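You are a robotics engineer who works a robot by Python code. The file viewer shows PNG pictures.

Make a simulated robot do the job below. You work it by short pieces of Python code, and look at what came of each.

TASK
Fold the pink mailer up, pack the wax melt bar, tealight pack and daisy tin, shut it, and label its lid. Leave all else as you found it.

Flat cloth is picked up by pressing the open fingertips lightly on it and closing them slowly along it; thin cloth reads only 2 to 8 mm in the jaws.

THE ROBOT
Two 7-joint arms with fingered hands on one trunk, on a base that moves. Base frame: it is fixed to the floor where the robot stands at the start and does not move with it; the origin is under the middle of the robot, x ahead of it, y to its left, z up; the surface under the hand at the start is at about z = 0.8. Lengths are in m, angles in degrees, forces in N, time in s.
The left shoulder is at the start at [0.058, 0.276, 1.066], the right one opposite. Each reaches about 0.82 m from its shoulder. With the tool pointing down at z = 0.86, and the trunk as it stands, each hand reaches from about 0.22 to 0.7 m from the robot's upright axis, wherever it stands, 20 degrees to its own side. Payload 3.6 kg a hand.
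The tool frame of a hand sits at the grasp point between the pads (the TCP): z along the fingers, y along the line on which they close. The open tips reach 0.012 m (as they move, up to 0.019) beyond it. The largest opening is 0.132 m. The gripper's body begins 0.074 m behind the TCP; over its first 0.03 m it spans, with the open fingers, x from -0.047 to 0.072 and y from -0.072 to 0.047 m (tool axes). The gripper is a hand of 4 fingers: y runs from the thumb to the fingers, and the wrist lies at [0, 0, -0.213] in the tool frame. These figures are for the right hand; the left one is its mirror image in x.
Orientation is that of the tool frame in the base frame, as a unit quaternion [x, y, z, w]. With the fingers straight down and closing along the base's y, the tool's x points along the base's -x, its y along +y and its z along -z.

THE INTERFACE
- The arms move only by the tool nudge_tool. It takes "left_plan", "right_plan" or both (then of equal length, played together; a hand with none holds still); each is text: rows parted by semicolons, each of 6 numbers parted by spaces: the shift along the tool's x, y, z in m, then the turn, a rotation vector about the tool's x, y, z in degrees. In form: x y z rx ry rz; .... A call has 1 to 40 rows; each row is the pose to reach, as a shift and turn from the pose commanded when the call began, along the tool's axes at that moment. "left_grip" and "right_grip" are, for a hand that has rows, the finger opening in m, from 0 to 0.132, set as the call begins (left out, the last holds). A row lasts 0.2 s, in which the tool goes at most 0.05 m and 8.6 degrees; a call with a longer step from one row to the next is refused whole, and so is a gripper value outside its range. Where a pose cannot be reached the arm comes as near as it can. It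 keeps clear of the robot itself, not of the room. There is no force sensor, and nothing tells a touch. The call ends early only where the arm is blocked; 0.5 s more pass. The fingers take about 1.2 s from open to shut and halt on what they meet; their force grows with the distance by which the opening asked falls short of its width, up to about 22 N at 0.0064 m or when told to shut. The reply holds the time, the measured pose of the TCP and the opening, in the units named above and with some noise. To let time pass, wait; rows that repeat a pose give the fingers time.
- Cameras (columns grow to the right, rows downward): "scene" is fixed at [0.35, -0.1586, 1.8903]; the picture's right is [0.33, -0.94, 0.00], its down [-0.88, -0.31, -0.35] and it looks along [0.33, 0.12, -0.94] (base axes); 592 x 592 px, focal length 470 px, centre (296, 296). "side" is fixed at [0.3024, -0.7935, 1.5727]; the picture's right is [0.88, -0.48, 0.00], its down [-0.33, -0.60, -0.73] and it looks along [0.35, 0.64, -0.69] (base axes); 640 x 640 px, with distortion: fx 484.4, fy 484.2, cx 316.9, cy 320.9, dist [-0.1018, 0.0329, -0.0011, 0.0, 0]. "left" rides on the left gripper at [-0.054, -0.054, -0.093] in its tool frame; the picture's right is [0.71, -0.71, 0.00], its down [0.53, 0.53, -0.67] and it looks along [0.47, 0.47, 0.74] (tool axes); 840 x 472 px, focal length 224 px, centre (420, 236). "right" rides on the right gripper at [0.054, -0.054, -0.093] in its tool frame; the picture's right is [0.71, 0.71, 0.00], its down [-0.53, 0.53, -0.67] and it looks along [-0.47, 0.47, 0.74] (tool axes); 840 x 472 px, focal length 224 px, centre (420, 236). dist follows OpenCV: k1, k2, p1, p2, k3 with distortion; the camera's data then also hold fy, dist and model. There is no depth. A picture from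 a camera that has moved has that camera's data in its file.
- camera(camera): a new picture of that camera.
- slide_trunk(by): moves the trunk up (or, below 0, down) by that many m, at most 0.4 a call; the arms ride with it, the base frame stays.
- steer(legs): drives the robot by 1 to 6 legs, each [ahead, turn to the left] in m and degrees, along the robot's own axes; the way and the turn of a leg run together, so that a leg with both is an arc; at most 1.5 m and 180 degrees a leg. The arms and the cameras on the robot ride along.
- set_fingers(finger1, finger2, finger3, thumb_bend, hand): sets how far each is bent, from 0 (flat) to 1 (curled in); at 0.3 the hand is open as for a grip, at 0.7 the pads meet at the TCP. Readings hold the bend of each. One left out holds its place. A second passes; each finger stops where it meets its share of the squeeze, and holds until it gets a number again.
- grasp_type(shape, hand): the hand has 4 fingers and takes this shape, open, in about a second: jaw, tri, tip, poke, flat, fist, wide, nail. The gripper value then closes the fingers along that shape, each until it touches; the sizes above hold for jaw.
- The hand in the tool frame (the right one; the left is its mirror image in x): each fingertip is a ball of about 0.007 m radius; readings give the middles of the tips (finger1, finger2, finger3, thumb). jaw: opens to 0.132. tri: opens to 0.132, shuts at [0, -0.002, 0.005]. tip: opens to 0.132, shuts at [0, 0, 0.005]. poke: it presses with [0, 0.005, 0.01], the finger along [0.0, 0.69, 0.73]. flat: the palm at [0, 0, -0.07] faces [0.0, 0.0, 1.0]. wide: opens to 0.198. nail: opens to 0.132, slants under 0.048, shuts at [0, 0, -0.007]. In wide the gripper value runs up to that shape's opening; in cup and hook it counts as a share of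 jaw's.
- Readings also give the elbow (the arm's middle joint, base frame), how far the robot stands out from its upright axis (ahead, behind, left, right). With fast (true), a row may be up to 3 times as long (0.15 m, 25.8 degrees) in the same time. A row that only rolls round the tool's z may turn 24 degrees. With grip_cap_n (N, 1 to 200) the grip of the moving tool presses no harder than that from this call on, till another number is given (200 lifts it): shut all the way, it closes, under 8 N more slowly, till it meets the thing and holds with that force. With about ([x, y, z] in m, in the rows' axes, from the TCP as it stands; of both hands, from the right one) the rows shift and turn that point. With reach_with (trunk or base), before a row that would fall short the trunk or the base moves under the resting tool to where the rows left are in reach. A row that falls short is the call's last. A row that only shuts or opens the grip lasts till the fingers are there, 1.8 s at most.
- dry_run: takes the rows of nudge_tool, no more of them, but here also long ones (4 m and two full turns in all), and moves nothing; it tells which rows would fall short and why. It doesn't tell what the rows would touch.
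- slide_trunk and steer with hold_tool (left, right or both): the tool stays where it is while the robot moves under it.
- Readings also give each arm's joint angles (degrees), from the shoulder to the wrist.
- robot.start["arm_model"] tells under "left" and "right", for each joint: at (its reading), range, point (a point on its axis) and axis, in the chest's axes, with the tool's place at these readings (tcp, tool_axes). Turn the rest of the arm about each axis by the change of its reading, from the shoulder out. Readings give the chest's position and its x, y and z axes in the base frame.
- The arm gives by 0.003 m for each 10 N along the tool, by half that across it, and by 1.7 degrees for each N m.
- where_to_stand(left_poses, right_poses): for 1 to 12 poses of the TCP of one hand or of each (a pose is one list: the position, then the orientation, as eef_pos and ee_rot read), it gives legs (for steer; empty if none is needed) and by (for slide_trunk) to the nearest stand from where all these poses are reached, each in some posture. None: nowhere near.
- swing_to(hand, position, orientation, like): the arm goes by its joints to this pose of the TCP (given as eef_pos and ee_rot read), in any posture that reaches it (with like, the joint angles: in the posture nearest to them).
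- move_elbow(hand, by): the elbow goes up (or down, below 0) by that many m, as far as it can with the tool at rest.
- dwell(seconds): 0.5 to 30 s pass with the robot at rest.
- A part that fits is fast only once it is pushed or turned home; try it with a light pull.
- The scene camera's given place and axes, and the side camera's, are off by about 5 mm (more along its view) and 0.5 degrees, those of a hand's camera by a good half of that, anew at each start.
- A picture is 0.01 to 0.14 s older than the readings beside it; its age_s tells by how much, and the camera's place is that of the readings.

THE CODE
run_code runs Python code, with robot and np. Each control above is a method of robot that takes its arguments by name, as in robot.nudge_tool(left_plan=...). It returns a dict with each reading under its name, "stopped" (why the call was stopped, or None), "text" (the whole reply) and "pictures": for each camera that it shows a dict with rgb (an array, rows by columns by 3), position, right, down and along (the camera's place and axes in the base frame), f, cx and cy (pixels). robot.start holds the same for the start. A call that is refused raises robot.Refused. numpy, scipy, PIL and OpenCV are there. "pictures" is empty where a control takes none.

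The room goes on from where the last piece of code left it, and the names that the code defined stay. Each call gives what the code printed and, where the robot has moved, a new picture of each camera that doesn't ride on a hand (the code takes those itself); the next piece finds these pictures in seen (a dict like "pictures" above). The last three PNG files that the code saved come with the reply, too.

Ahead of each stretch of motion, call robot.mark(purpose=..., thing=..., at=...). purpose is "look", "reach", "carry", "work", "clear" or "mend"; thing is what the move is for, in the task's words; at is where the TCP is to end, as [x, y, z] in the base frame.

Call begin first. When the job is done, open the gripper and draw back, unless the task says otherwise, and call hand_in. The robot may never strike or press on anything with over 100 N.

Request:
begin()

```text
The code runs in /workdir/runs/start0.
clock: 0.0
left_eef_pos: [0.4039, 0.1103, 0.9979]
left_ee_rot: [-0.001, 1.0, 0.0, -0.002]
left_gripper_width: 0.1322
left_shape: jaw
left_bend: [0.3, 0.3, 0.3, 0.3]
left_fingertips: [[-0.0727, 0.0001, 0.0057], [0.0, 0.0738, 0.0048], [0.0732, 0.0003, 0.0045], [-0.0007, -0.0728, 0.005]]
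left_joint angles: [91.9, 42.2, -49.8, 105.6, -78.5, 111.1, -4.6]
left_elbow: [0.3544, 0.3742, 1.1013]
right_eef_pos: [0.5117, -0.2798, 0.9531]
right_ee_rot: [0.0, 1.0, 0.0, 0.0]
right_gripper_width: 0.1318
right_shape: jaw
right_bend: [0.3, 0.3, 0.3, 0.3]
right_fingertips: [[0.0717, -0.0002, 0.0047], [0.0006, 0.0727, 0.0053], [-0.072, -0.0001, 0.0045], [0.0004, -0.0735, 0.005]]
right_joint angles: [75.2, 53.8, -39.3, 89.7, 84.8, -115.2, -41.7]
right_elbow: [0.3141, -0.4529, 1.047]
trunk travel left (down, up): [-0.325, 0.351]
robot x, y, heading: [0.0023, 0.0034, -0.0]
stands out: [0.592, 0.25, 0.441, 0.533]
chest position: [0.0176, 0.001, 1.0478]
chest axes: [[0.9969, 0.0, -0.0789], [0.0, 1.0, 0.0], [0.0789, 0.0, 0.9969]]
at 0 s; pictures: scene, side
```

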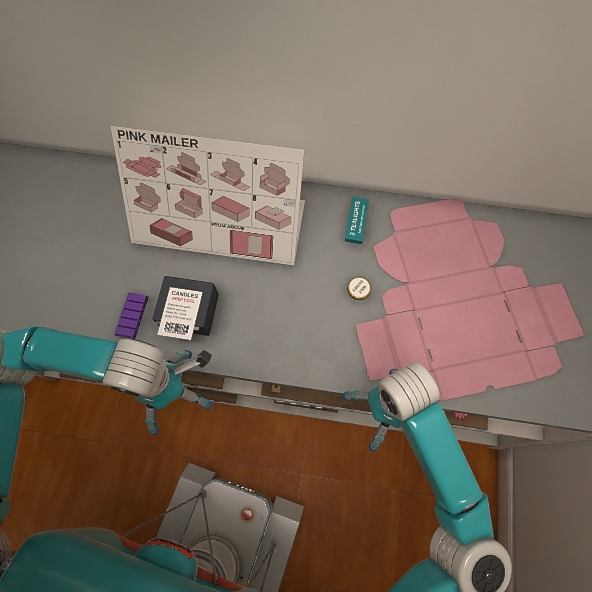

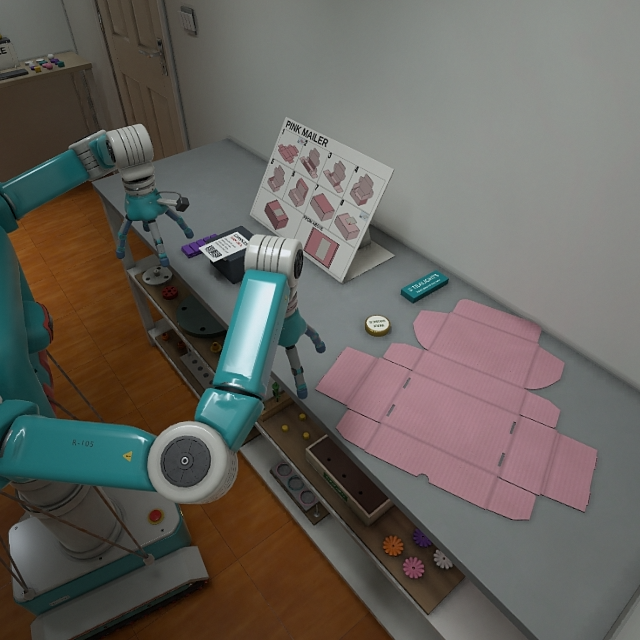

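```python
import cv2, json
from PIL import Image
print(robot.start.keys())
print({k:v for k,v in robot.start.items() if k not in('pictures','text')})
P=robot.start['pictures']
for k,v in P.items():
    print(k,{a:b for a,b in v.items() if a!='rgb'})
def crop(pic,x0,y0,x1,y1,s,name):
    im=pic['rgb'][y0:y1,x0:x1]
    im=cv2.resize(np.ascontiguousarray(im),None,fx=s,fy=s,interpolation=cv2.INTER_CUBIC)
    Image.fromarray(im).save(name)
crop(P['scene'],100,115,320,275,6,'a.png')
crop(P['side'],240,105,410,295,6,'b.png')
crop(P['scene'],335,185,592,415,5,'c.png')
```

```text
dict_keys(['stopped', 'text', 'clock', 'left_eef_pos', 'left_ee_rot', 'left_gripper_width', 'left_shape', 'left_bend', 'left_fingertips', 'left_joint angles', 'left_elbow', 'right_eef_pos', 'right_ee_rot', 'right_gripper_width', 'right_shape', 'right_bend', 'right_fingertips', 'right_joint angles', 'right_elbow', 'trunk travel left (down, up)', 'robot x, y, heading', 'stands out', 'chest position', 'chest axes', 'pictures', 'arm_model'])
{'stopped': None, 'clock': 0.0, 'left_eef_pos': [0.4039, 0.1103, 0.9979], 'left_ee_rot': [-0.001, 1.0, 0.0, -0.002], 'left_gripper_width': 0.1322, 'left_shape': 'jaw', 'left_bend': [0.3, 0.3, 0.3, 0.3], 'left_fingertips': [[-0.0727, 0.0001, 0.0057], [0.0, 0.0738, 0.0048], [0.0732, 0.0003, 0.0045], [-0.0007, -0.0728, 0.005]], 'left_joint angles': [91.9, 42.2, -49.8, 105.6, -78.5, 111.1, -4.6], 'left_elbow': [0.3544, 0.3742, 1.1013], 'right_eef_pos': [0.5117, -0.2798, 0.9531], 'right_ee_rot': [0.0, 1.0, 0.0, 0.0], 'right_gripper_width': 0.1318, 'right_shape': 'jaw', 'right_bend': [0.3, 0.3, 0.3, 0.3], 'right_fingertips': [[0.0717, -0.0002, 0.0047], [0.0006, 0.0727, 0.0053], [-0.072, -0.0001, 0.0045], [0.0004, -0.0735, 0.005]], 'right_joint angles': [75.2, 53.8, -39.3, 89.7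, 84.8, -115.2, -41.7], 'right_elbow': [0.3141, -0.4529, 1.047], 'trunk travel left (down, up)': [-0.325, 0.351], 'robot x, y, heading': [0.0023, 0.0034, -0.0], 'stands out': [0.592, 0.25, 0.441, 0.533], 'chest position': [0.0176, 0.001, 1.0478], 'chest axes': [[0.9969, 0.0, -0.0789], [0.0, 1.0, 0.0], [0.0789, 0.0, 0.9969]], 'arm_model': {'left': {'at': [91.89, 42.17, -49.79, 105.59, -78.5, 111.14, -4.58], 'range': [[-66.0, 170.0], [-23.0, 147.0], [-147.0, 147.0], [2.0, 144.0], [-164.0, 164.0], [-115.0, 115.0], [-172.0, 172.0]], 'point': [[0.0188, 0.2146, 0.0014], [0.0388, 0.2765, 0.0213], [0.1236, 0.3134, 0.0357], [0.3302, 0.3747, 0.0817], [0.3623, 0.2934, 0.1231], [0.3713, 0.1113, 0.1946], [0.3756, 0.1113, 0.1398]], 'axis': [[0.0003, -0.9553, -0.2955], [-0.034, -0.2953, 0.9548], [-0.9058, -0.3946, -0.1543], [0.2986, -0.3362, -0.8932], [-0.0461, 0.9298, -0.3653], [0.9937, 0.0801, 0.0787], [-0.079, 0.0, 0.9969]], 'slides': [False, False, False, False, False, False, False], 'tcp': [0.3881, 0.1113, -0.0176], 'tool_axes': [[-0.9969, -0.0003, -0.079], [-0.0003, 1.0, 0.0], [0.079, 0.0, -0.9969]]}, 'right': {'at': [75.17, 53.81, -39.35, 89.7, 84.78, -115.22, -41.72], 'range': [[-66.0, 170.0], [-23.0, 147.0], [-147.0, 147.0], [2.0, 144.0], [-164.0, 164.0], [-115.0, 115.0], [-172.0, 172.0]], 'point': [[0.0188, -0.2146, 0.0014], [0.0382, -0.2782, 0.0157], [0.1108, -0.3372, 0.014], [0.2967, -0.4551, 0.0235], [0.3715, -0.4114, 0.0664], [0.4825, -0.2792, 0.1588], [0.4869, -0.2792, 0.104]], 'axis': [[-0.0003, -0.9553, 0.2955], [-0.255, -0.2857, -0.9238], [0.7759, -0.6306, -0.0191], [-0.2846, -0.3769, 0.8814], [0.567, 0.6752, 0.4718], [0.7438, -0.6658, 0.0588], [0.0785, -0.0003, -0.9969]], 'slides': [False, False, False, False, False, False, False], 'tcp': [0.4992, -0.2792, -0.0534],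 'tool_axes': [[-0.9969, 0.0003, -0.0785], [0.0003, 1.0, -0.0003], [0.0785, -0.0003, -0.9969]]}}}
scene {'position': array([ 0.35  , -0.1586,  1.8903]), 'right': array([ 0.3308, -0.9437,  0.    ]), 'down': array([-0.8847, -0.3102, -0.348 ]), 'along': array([ 0.3284,  0.1151, -0.9375]), 'f': 470.3, 'cx': 296.0, 'cy': 296.0, 'age_s': 0.087}
right {'position': array([ 0.4584, -0.3325,  1.047 ]), 'right': array([-0.7066,  0.7077,  0.0018]), 'down': array([0.5286, 0.5261, 0.6661]), 'along': array([ 0.4705,  0.4716, -0.7459]), 'f': 224.2, 'cx': 420.0, 'cy': 236.0, 'age_s': 0.071}
left {'position': array([0.4588, 0.0566, 1.0897]), 'right': array([-0.7068, -0.7074,  0.0013]), 'down': array([-0.526 ,  0.5267,  0.6678]), 'along': array([-0.473 ,  0.4713, -0.7444]), 'f': 224.2, 'cx': 420.0, 'cy': 236.0, 'age_s': 0.082}
side {'position': array([ 0.3024, -0.7935,  1.5727]), 'right': array([ 0.876 , -0.4823,  0.    ]), 'down': array([-0.332 , -0.6031, -0.7253]), 'along': array([ 0.3498,  0.6354, -0.6884]), 'f': 484.4, 'cx': 316.9, 'cy': 320.9, 'fy': 484.2, 'dist': array([-0.1018,  0.0329, -0.0011,  0.    ,  0.    ]), 'model': 'radial', 'age_s': 0.073}
at 0 s; pictures: a.png, b.png, c.png
```

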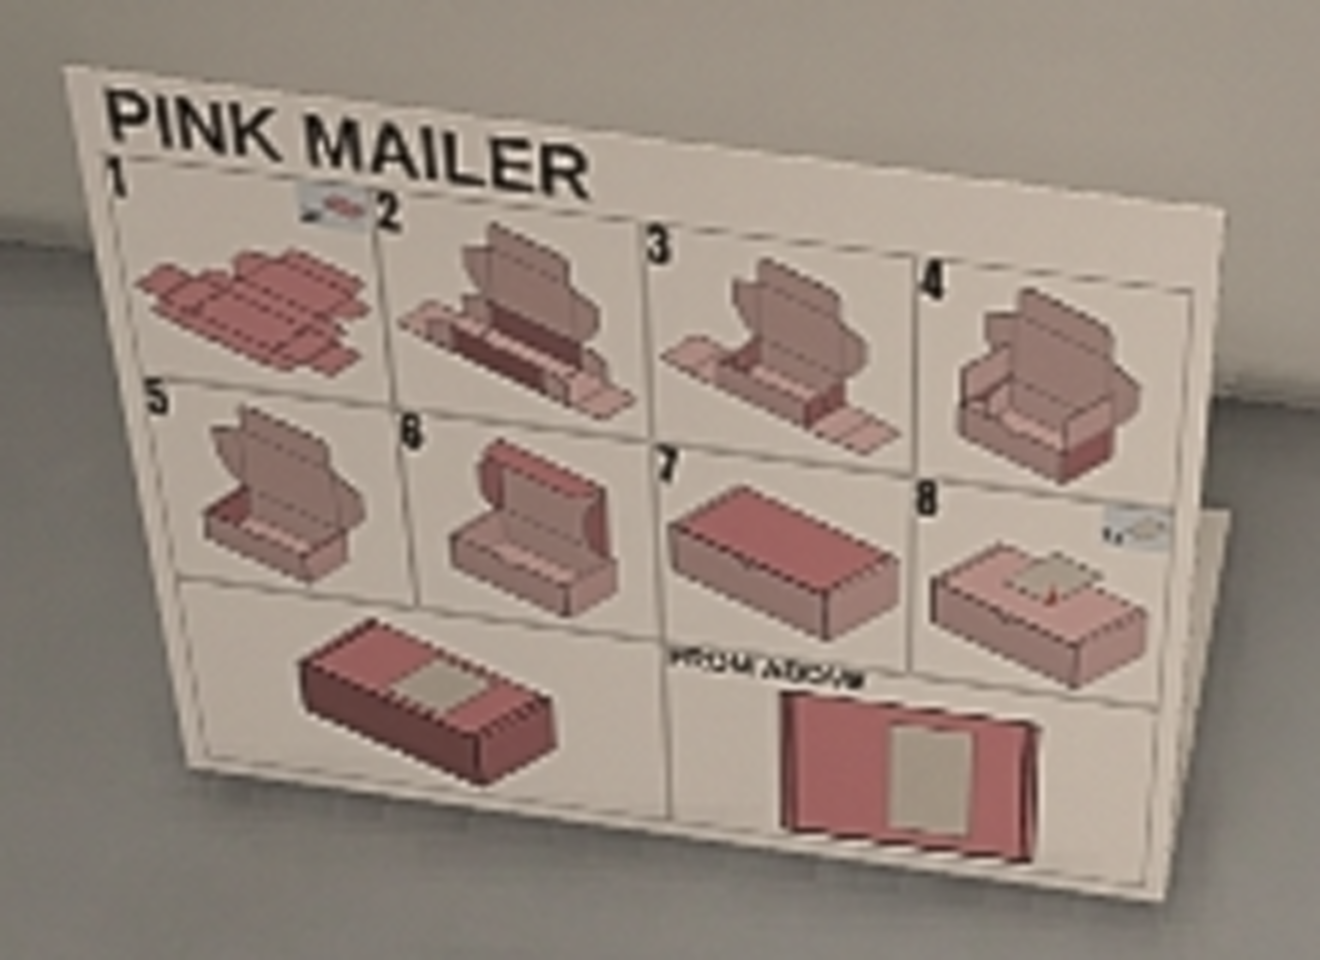

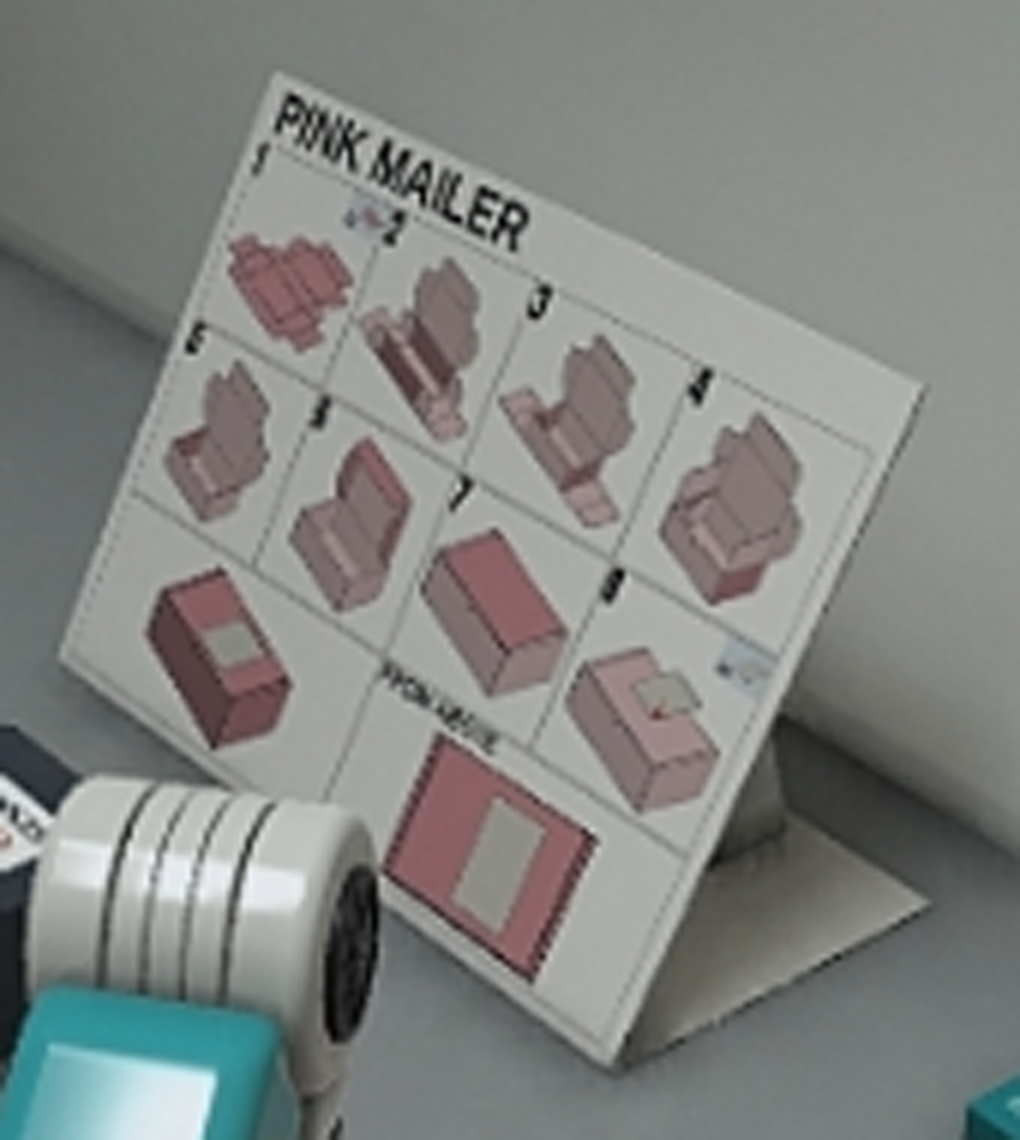

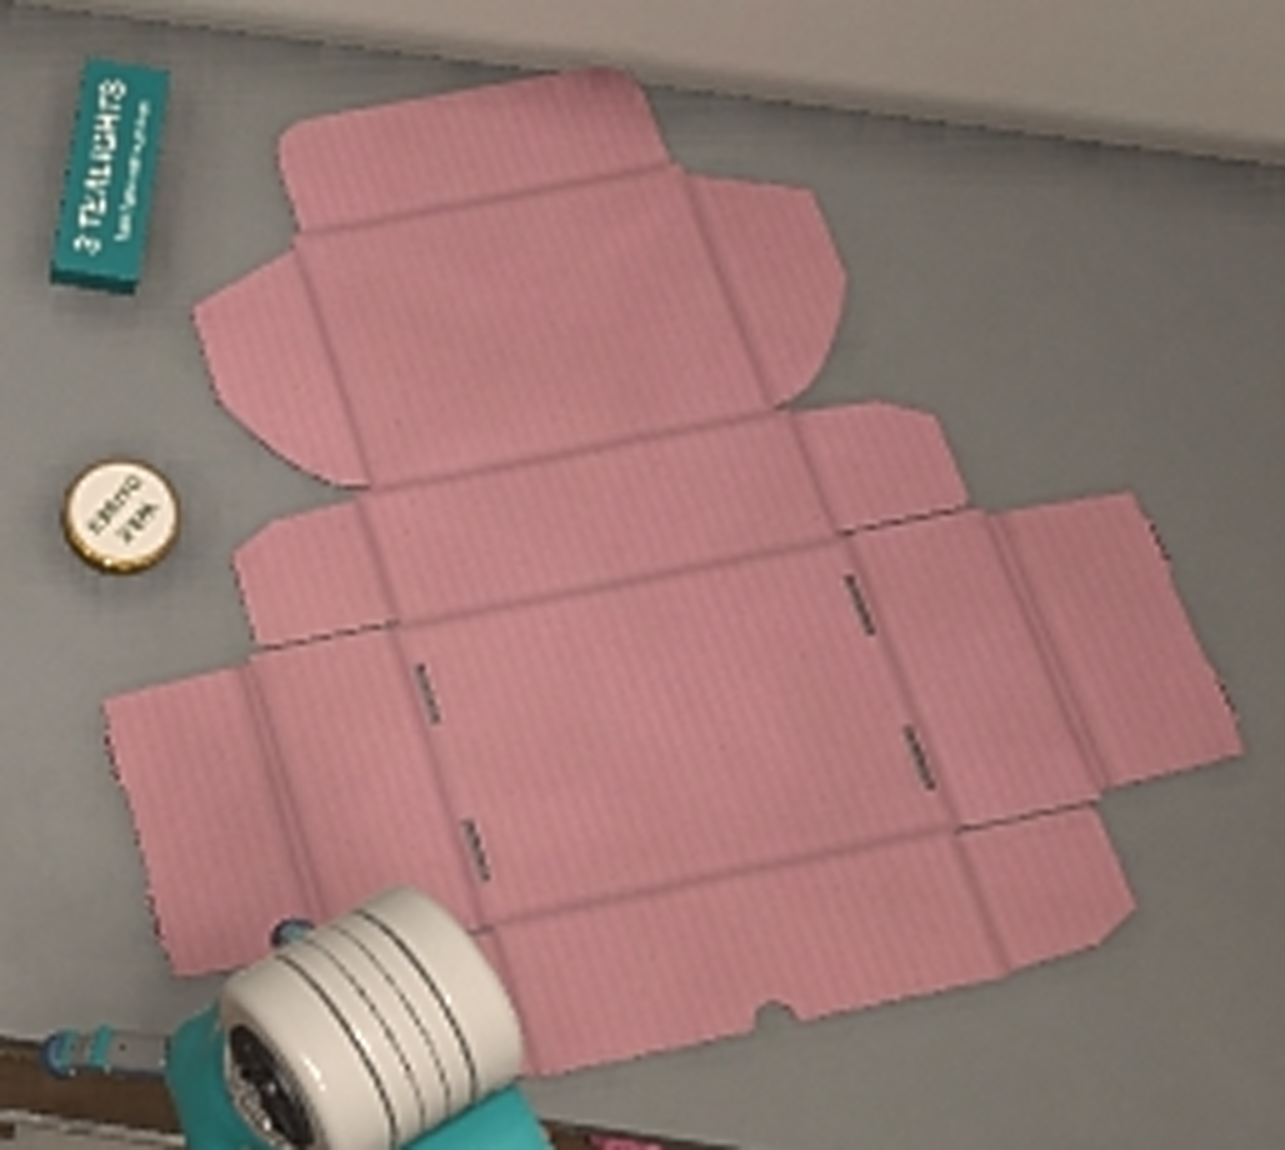

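```python
Image.fromarray(P['left']['rgb']).resize((1680,944),Image.BICUBIC).save('a.png')
Image.fromarray(P['right']['rgb']).resize((1680,944),Image.BICUBIC).save('b.png')
crop(P['side'],300,255,620,535,4,'c.png')
print(robot.start['text'])
print([m for m in dir(robot) if not m.startswith('_')])
```

```text
clock: 0.0
left_eef_pos: [0.4039, 0.1103, 0.9979]
left_ee_rot: [-0.001, 1.0, 0.0, -0.002]
left_gripper_width: 0.1322
left_shape: jaw
left_bend: [0.3, 0.3, 0.3, 0.3]
left_fingertips: [[-0.0727, 0.0001, 0.0057], [0.0, 0.0738, 0.0048], [0.0732, 0.0003, 0.0045], [-0.0007, -0.0728, 0.005]]
left_joint angles: [91.9, 42.2, -49.8, 105.6, -78.5, 111.1, -4.6]
left_elbow: [0.3544, 0.3742, 1.1013]
right_eef_pos: [0.5117, -0.2798, 0.9531]
right_ee_rot: [0.0, 1.0, 0.0, 0.0]
right_gripper_width: 0.1318
right_shape: jaw
right_bend: [0.3, 0.3, 0.3, 0.3]
right_fingertips: [[0.0717, -0.0002, 0.0047], [0.0006, 0.0727, 0.0053], [-0.072, -0.0001, 0.0045], [0.0004, -0.0735, 0.005]]
right_joint angles: [75.2, 53.8, -39.3, 89.7, 84.8, -115.2, -41.7]
right_elbow: [0.3141, -0.4529, 1.047]
trunk travel left (down, up): [-0.325, 0.351]
robot x, y, heading: [0.0023, 0.0034, -0.0]
stands out: [0.592, 0.25, 0.441, 0.533]
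chest position: [0.0176, 0.001, 1.0478]
chest axes: [[0.9969, 0.0, -0.0789], [0.0, 1.0, 0.0], [0.0789, 0.0, 0.9969]]
['Refused', 'start']
at 0 s; pictures: a.png, b.png, c.png
```

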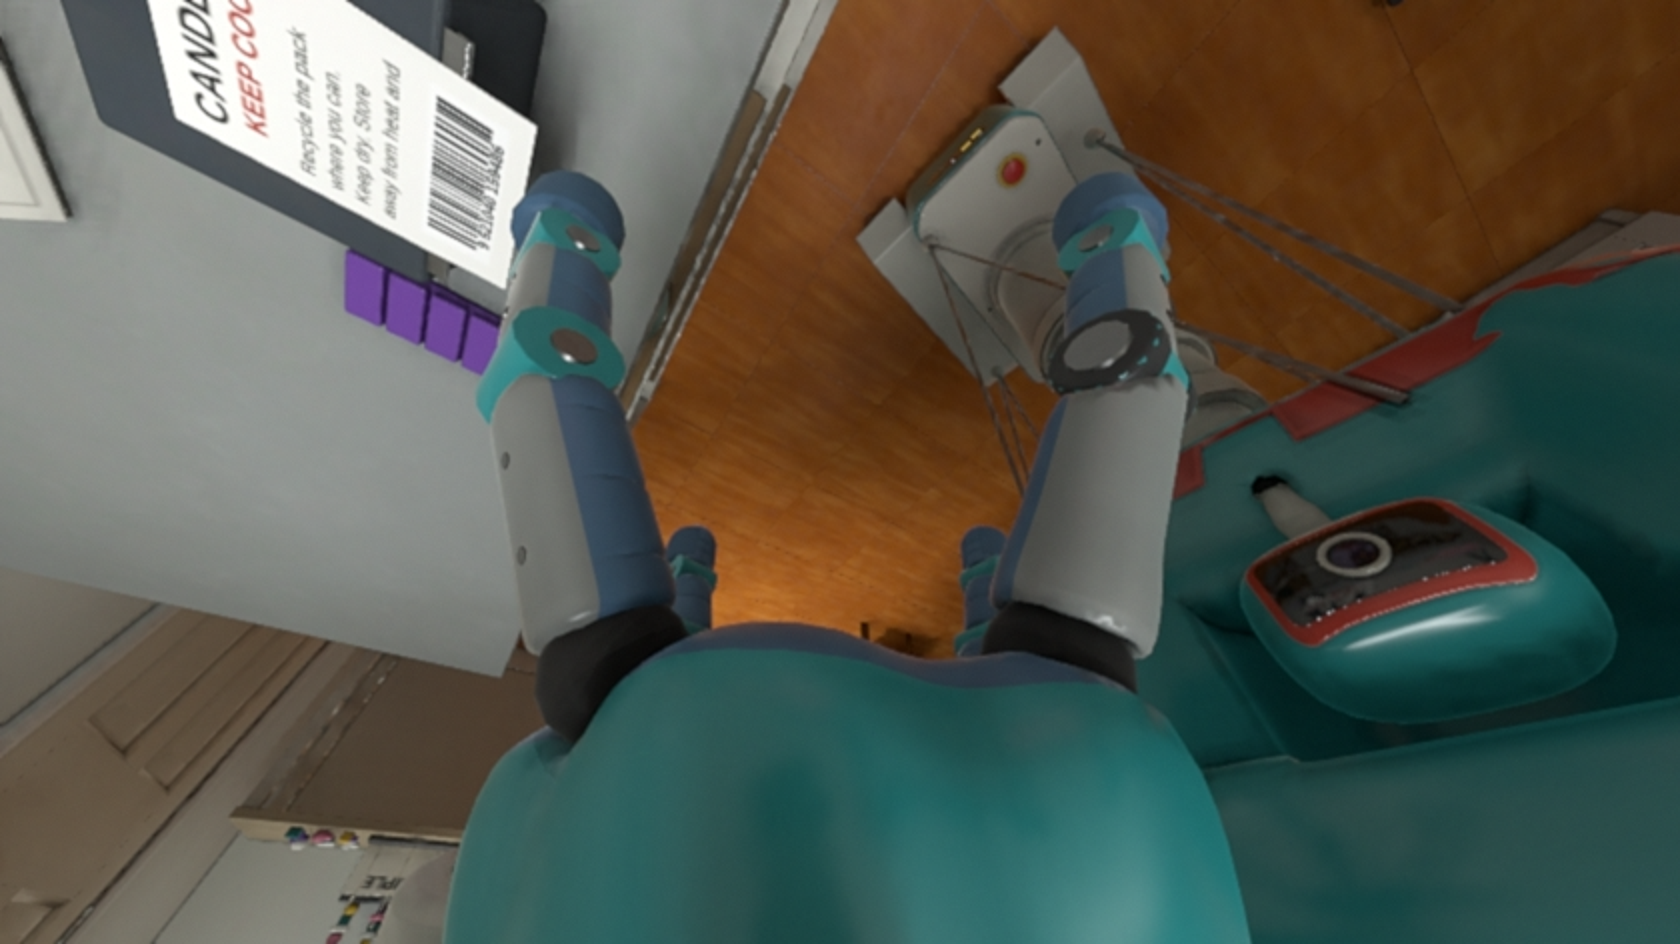

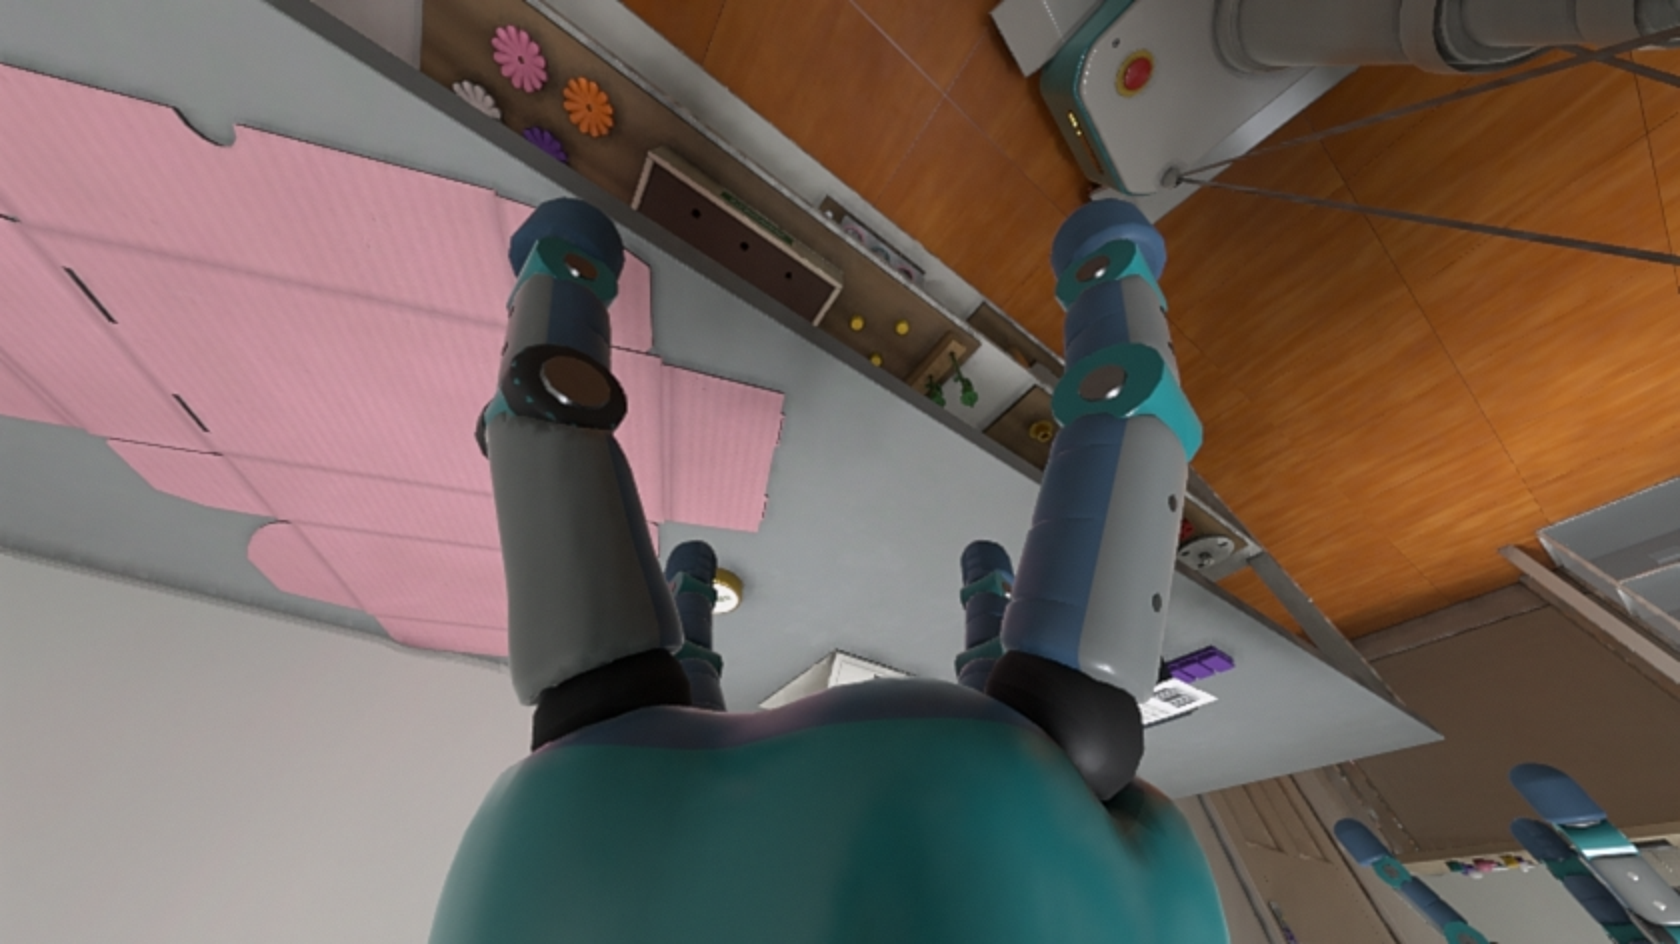

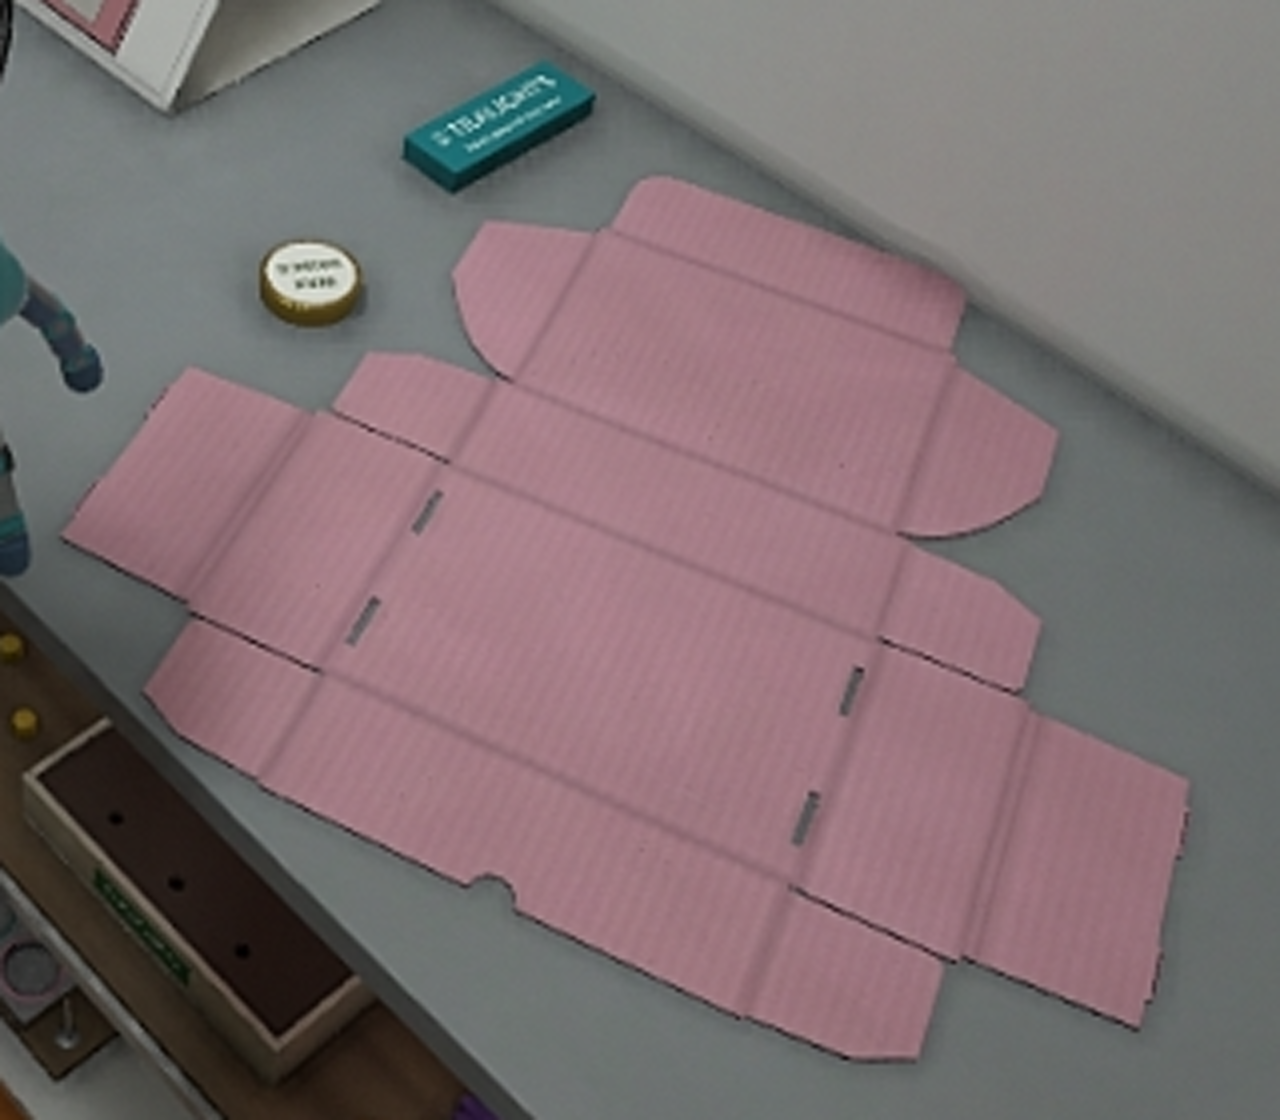

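```python
from scipy.spatial.transform import Rotation as Rot
np.set_printoptions(precision=4,suppress=True,linewidth=160)
def grab(cam,n=1):
    ims=[]
    for i in range(n):
        r=robot.camera(camera=cam); p=r['pictures'][cam]; ims.append(p['rgb'].astype(float))
    p=dict(p); p['rgb']=np.clip(np.mean(ims,0)+.5,0,255).astype(np.uint8); p['rd']=r
    return p
def Kd(p):
    K=np.array([[p['f'],0,p['cx']],[0,p.get('fy',p['f']),p['cy']],[0,0,1.]])
    d=np.array(p.get('dist',np.zeros(5)),float)
    R=np.array([p['right'],p['down'],p['along']],float)
    U,_,Vt=np.linalg.svd(R); R=U@Vt
    return K,d,R,np.array(p['position'],float)
def proj(p,X):
    K,d,R,c=Kd(p); X=np.atleast_2d(X); Y=(X-c)@R.T
    x=Y[:,0]/Y[:,2]; y=Y[:,1]/Y[:,2]; r2=x*x+y*y
    k=1+d[0]*r2+d[1]*r2**2+d[4]*r2**3
    xd=x*k+2*d[2]*x*y+d[3]*(r2+2*x*x); yd=y*k+d[2]*(r2+2*y*y)+2*d[3]*x*y
    return np.stack([K[0,0]*xd+K[0,2]-.5,K[1,1]*yd+K[1,2]-.5],1)
def ray(p,uv):
    K,d,R,c=Kd(p)
    q=cv2.undistortPoints(np.array([[[uv[0]+.5,uv[1]+.5]]],float),K,d)[0,0]
    v=R.T@np.array([q[0],q[1],1.]); return c,v/np.linalg.norm(v)
def onz(p,uv,z):
    c,v=ray(p,uv); return c+v*(z-c[2])/v[2]
def tri(*obs):
    A=np.zeros((3,3));b=np.zeros(3);rs=[]
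    for p,uv in obs:
        c,v=ray(p,uv); M=np.eye(3)-np.outer(v,v); A+=M;b+=M@c; rs.append((c,M))
    X=np.linalg.solve(A,b); return X,[round(float(np.linalg.norm(M@(X-c))),4) for c,M in rs]
S0=grab('scene',6); D0=grab('side',6); R0=grab('right',4); L0=grab('left',4)
print(S0['rd']['clock'],L0['rd']['clock'])
sc=lambda u,v:(335+(u+.5)/5-.5,185+(v+.5)/5-.5)
sd=lambda u,v:(300+(u+.5)/4-.5,255+(v+.5)/4-.5)
pts={'Lin_back':((104,702),(190,367)),'Lin_front':((175,976),(63,538)),'Rin_back':((1133,492),(1189,780)),'Rin_front':((1243,752),(1139,1028)),
'bBL':((397,623),(449,462)),'bBR':((842,534),(879,638)),'bFR':((958,830),(791,886)),'earFR':((1134,908),(919,1058)),'wingL':((194,308),(488,222)),'wingR':((811,190),(1058,433)),
'slotBL':((428,693),(427,512)),'slotFL':((476,850),(363,621)),'slotBR':((860,604),(851,692)),'slotFR':((920,758),(806,818))}
for k,(a,b) in pts.items():
    print(k,*tri((S0,sc(*a)),(D0,sd(*b))),onz(S0,sc(*a),.8),onz(D0,sd(*b),.8))
```

```text
Traceback (most recent call last):
  File "code3", line 34, in <module>
    print(S0['rd']['clock'],L0['rd']['clock'])
          ~~~~~~~~^^^^^^^^^
KeyError: 'clock'
at 0 s; pictures: none, as the robot has not moved
```

```python
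print(S0['rd'].keys(),S0['rd']['text'])
sc=lambda u,v:(335+(u+.5)/5-.5,185+(v+.5)/5-.5)
sd=lambda u,v:(300+(u+.5)/4-.5,255+(v+.5)/4-.5)
pts={'Lin_back':((104,702),(190,367)),'Lin_front':((175,976),(63,538)),'Rin_back':((1133,492),(1189,780)),'Rin_front':((1243,752),(1139,1028)),
'bBL':((397,623),(449,462)),'bBR':((842,534),(879,638)),'bFR':((958,830),(791,886)),'earFR':((1134,908),(919,1058)),'wingL':((194,308),(488,222)),'wingR':((811,190),(1058,433)),
'slotBL':((428,693),(427,512)),'slotFL':((476,850),(363,621)),'slotBR':((860,604),(851,692)),'slotFR':((920,758),(806,818))}
for k,(a,b) in pts.items():
    print(k,*tri((S0,sc(*a)),(D0,sd(*b))),onz(S0,sc(*a),.8),onz(D0,sd(*b),.8))
def ortho(p,c,ang,w,h,z,ppm):
    # view from above: image up = direction ang; centre c
    a=np.radians(ang); up=np.array([np.cos(a),np.sin(a)]); rt=np.array([np.sin(a),-np.cos(a)])
    W,H=int(w*ppm),int(h*ppm)
    uu,vv=np.meshgrid((np.arange(W)-W/2)/ppm,(H/2-np.arange(H))/ppm)
    X=np.stack([c[0]+uu*rt[0]+vv*up[0],c[1]+uu*rt[1]+vv*up[1],np.full(uu.shape,z)],-1).reshape(-1,3)
    m=proj(p,X).astype(np.float32).reshape(H,W,2)
    return cv2.remap(p['rgb'],m[...,0],m[...,1],cv2.INTER_CUBIC)
Image.fromarray(ortho(S0,(.68,-.2),0,1.6,1.2,.8,900)).save('a.png')
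Image.fromarray(ortho(D0,(.68,-.2),0,1.6,1.2,.8,900)).save('b.png')
```

```text
dict_keys(['stopped', 'text', 'taken', 'pictures']) taken
Lin_back [ 0.7101 -0.1871  0.802 ] [0.0027, 0.0027] [ 0.7081 -0.1865  0.8   ] [ 0.7141 -0.1854  0.8   ]
Lin_front [ 0.5938 -0.2562  0.8003] [0.0019, 0.0019] [ 0.592  -0.2558  0.8   ] [ 0.5959 -0.2561  0.8   ]
Rin_back [ 0.983  -0.6399  0.8006] [0.0004, 0.0004] [ 0.9829 -0.6399  0.8   ] [ 0.984  -0.6399  0.8   ]
Rin_front [ 0.8654 -0.7099  0.7989] [0.0001, 0.0001] [ 0.8648 -0.7092  0.8   ] [ 0.8648 -0.71    0.8   ]
bBL [ 0.7954 -0.3105  0.8007] [0.0015, 0.0015] [ 0.7941 -0.3101  0.8   ] [ 0.7975 -0.3101  0.8   ]
bBR [ 0.9123 -0.5067  0.8017] [0.0007, 0.0007] [ 0.9125 -0.5069  0.8   ] [ 0.9145 -0.5062  0.8   ]
bFR [ 0.7796 -0.5851  0.8041] [0.0002, 0.0002] [ 0.7814 -0.5867  0.8   ] [ 0.7819 -0.5839  0.8   ]
earFR [ 0.7716 -0.6707  0.8013] [0.0008, 0.0008] [ 0.7713 -0.6709  0.8   ] [ 0.7732 -0.6706  0.8   ]
wingL [ 0.929  -0.1699  0.7995] [0.0026, 0.0026] [ 0.9259 -0.1691  0.8   ] [ 0.9317 -0.1701  0.8   ]
wingR [ 1.1021 -0.4569  0.798 ] [0.0013, 0.0013] [ 1.0992 -0.4557  0.8   ] [ 1.1017 -0.4579  0.8   ]
slotBL [ 0.7646 -0.3332  0.8023] [0.0011, 0.0011] [ 0.7643 -0.3332  0.8   ] [ 0.7672 -0.3318  0.8   ]
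slotFL [ 0.6967 -0.3733  0.8024] [0.0011, 0.0011] [ 0.6963 -0.3734  0.8   ] [ 0.6991 -0.372   0.8   ]
slotBR [ 0.8791 -0.5222  0.8   ] [0.0003, 0.0003] [ 0.8788 -0.5221  0.8   ] [ 0.8794 -0.5223  0.8   ]
slotFR [ 0.8098 -0.5627  0.8027] [0.0003, 0.0003] [ 0.8106 -0.5636  0.8   ] [ 0.8119 -0.5619  0.8   ]
at 0 s; pictures: a.png, b.png
```

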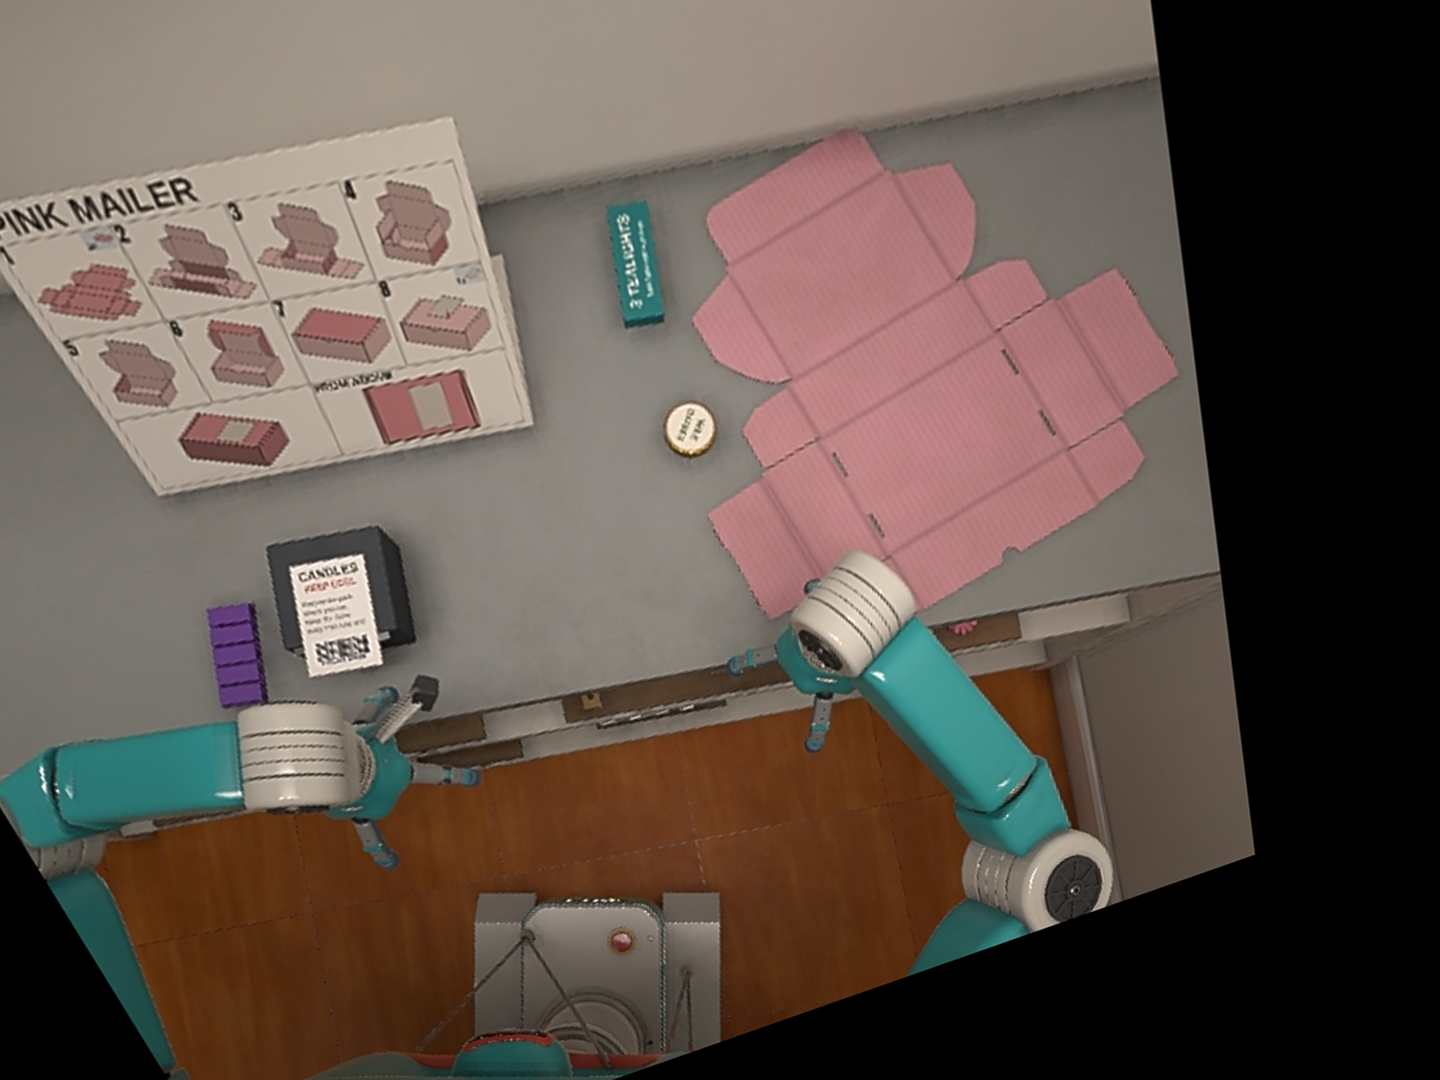

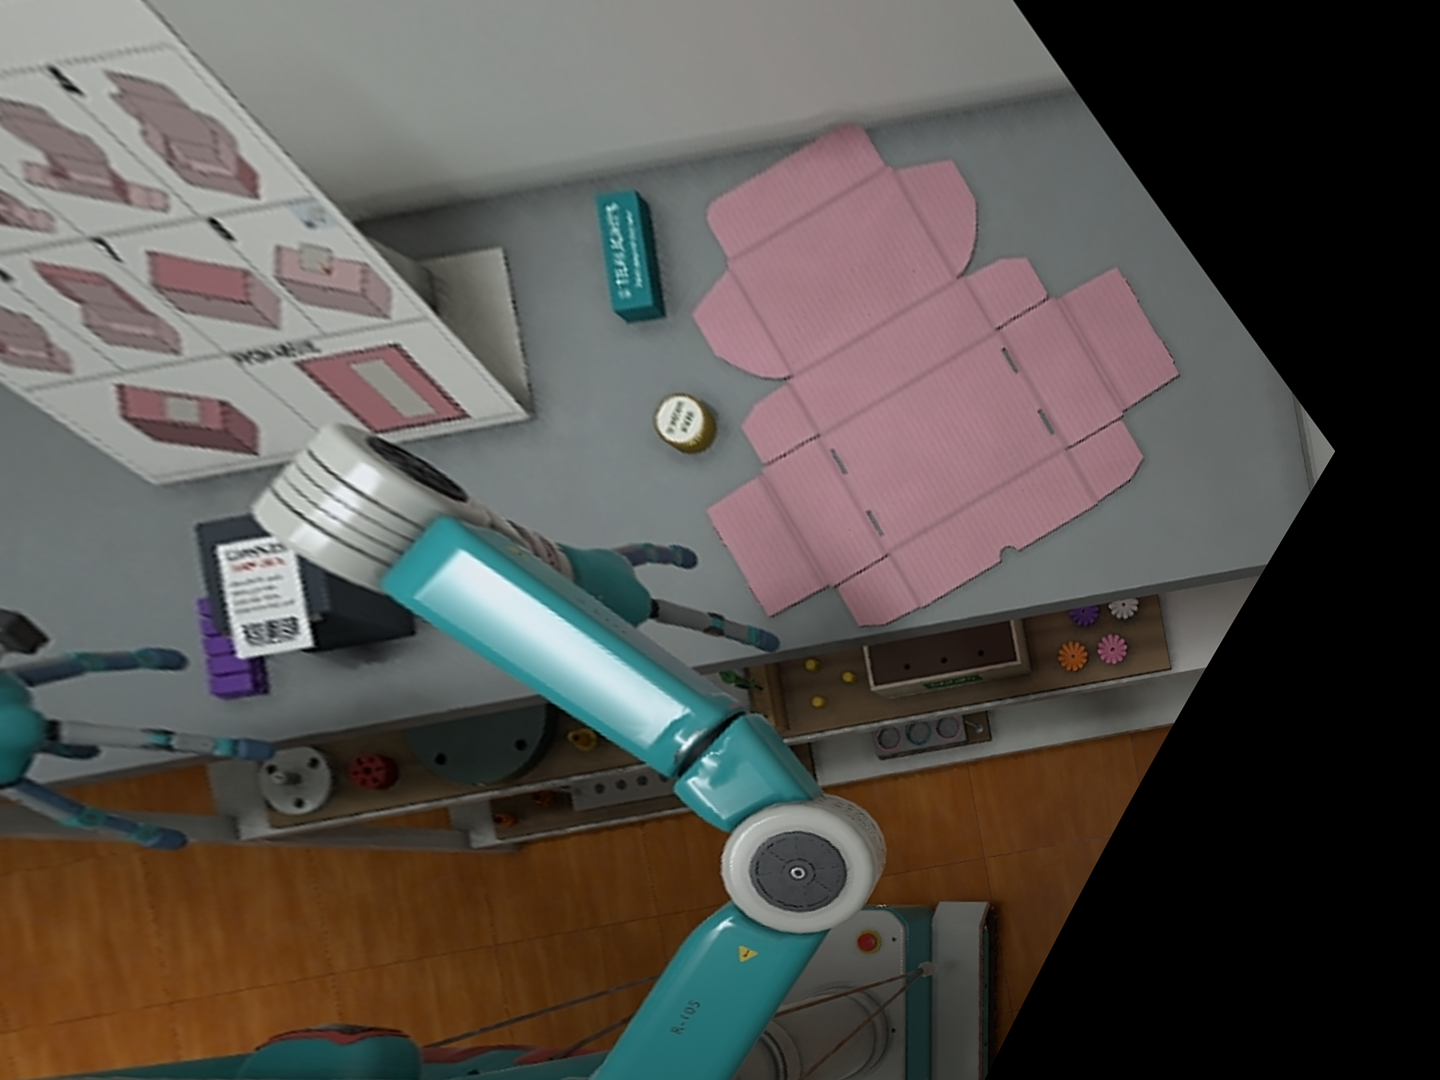

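```python
def grid(im,w,h,ppm,step=.02):
    im=im.copy();H,W=im.shape[:2]
    for i in range(-50,51):
        x=int(round(W/2+i*step*ppm)); y=int(round(H/2-i*step*ppm))
        if 0<=x<W: cv2.line(im,(x,0),(x,8),(255,255,0),1); cv2.putText(im,str(int(round(i*step*1000))),(x-10,20),0,.3,(255,255,0),1)
        if 0<=y<H: cv2.line(im,(0,y),(8,y),(255,255,0),1); cv2.putText(im,str(int(round(i*step*1000))),(10,y+3),0,.3,(255,255,0),1)
    return im
C0=np.array([.7885,-.4478]); A0=30.9
a=np.radians(A0); up=np.array([np.cos(a),np.sin(a)])
cc=C0+up*.1
Image.fromarray(ortho(S0,cc,A0,.64,.6,.802,2500)).save('a.png')
Image.fromarray(ortho(D0,cc,A0,.64,.6,.802,2500)).save('b.png')
Image.fromarray(ortho(R0,cc,A0,.64,.6,.802,2500)).save('c.png')
```

```text
at 0 s; pictures: a.png, b.png, c.png
```

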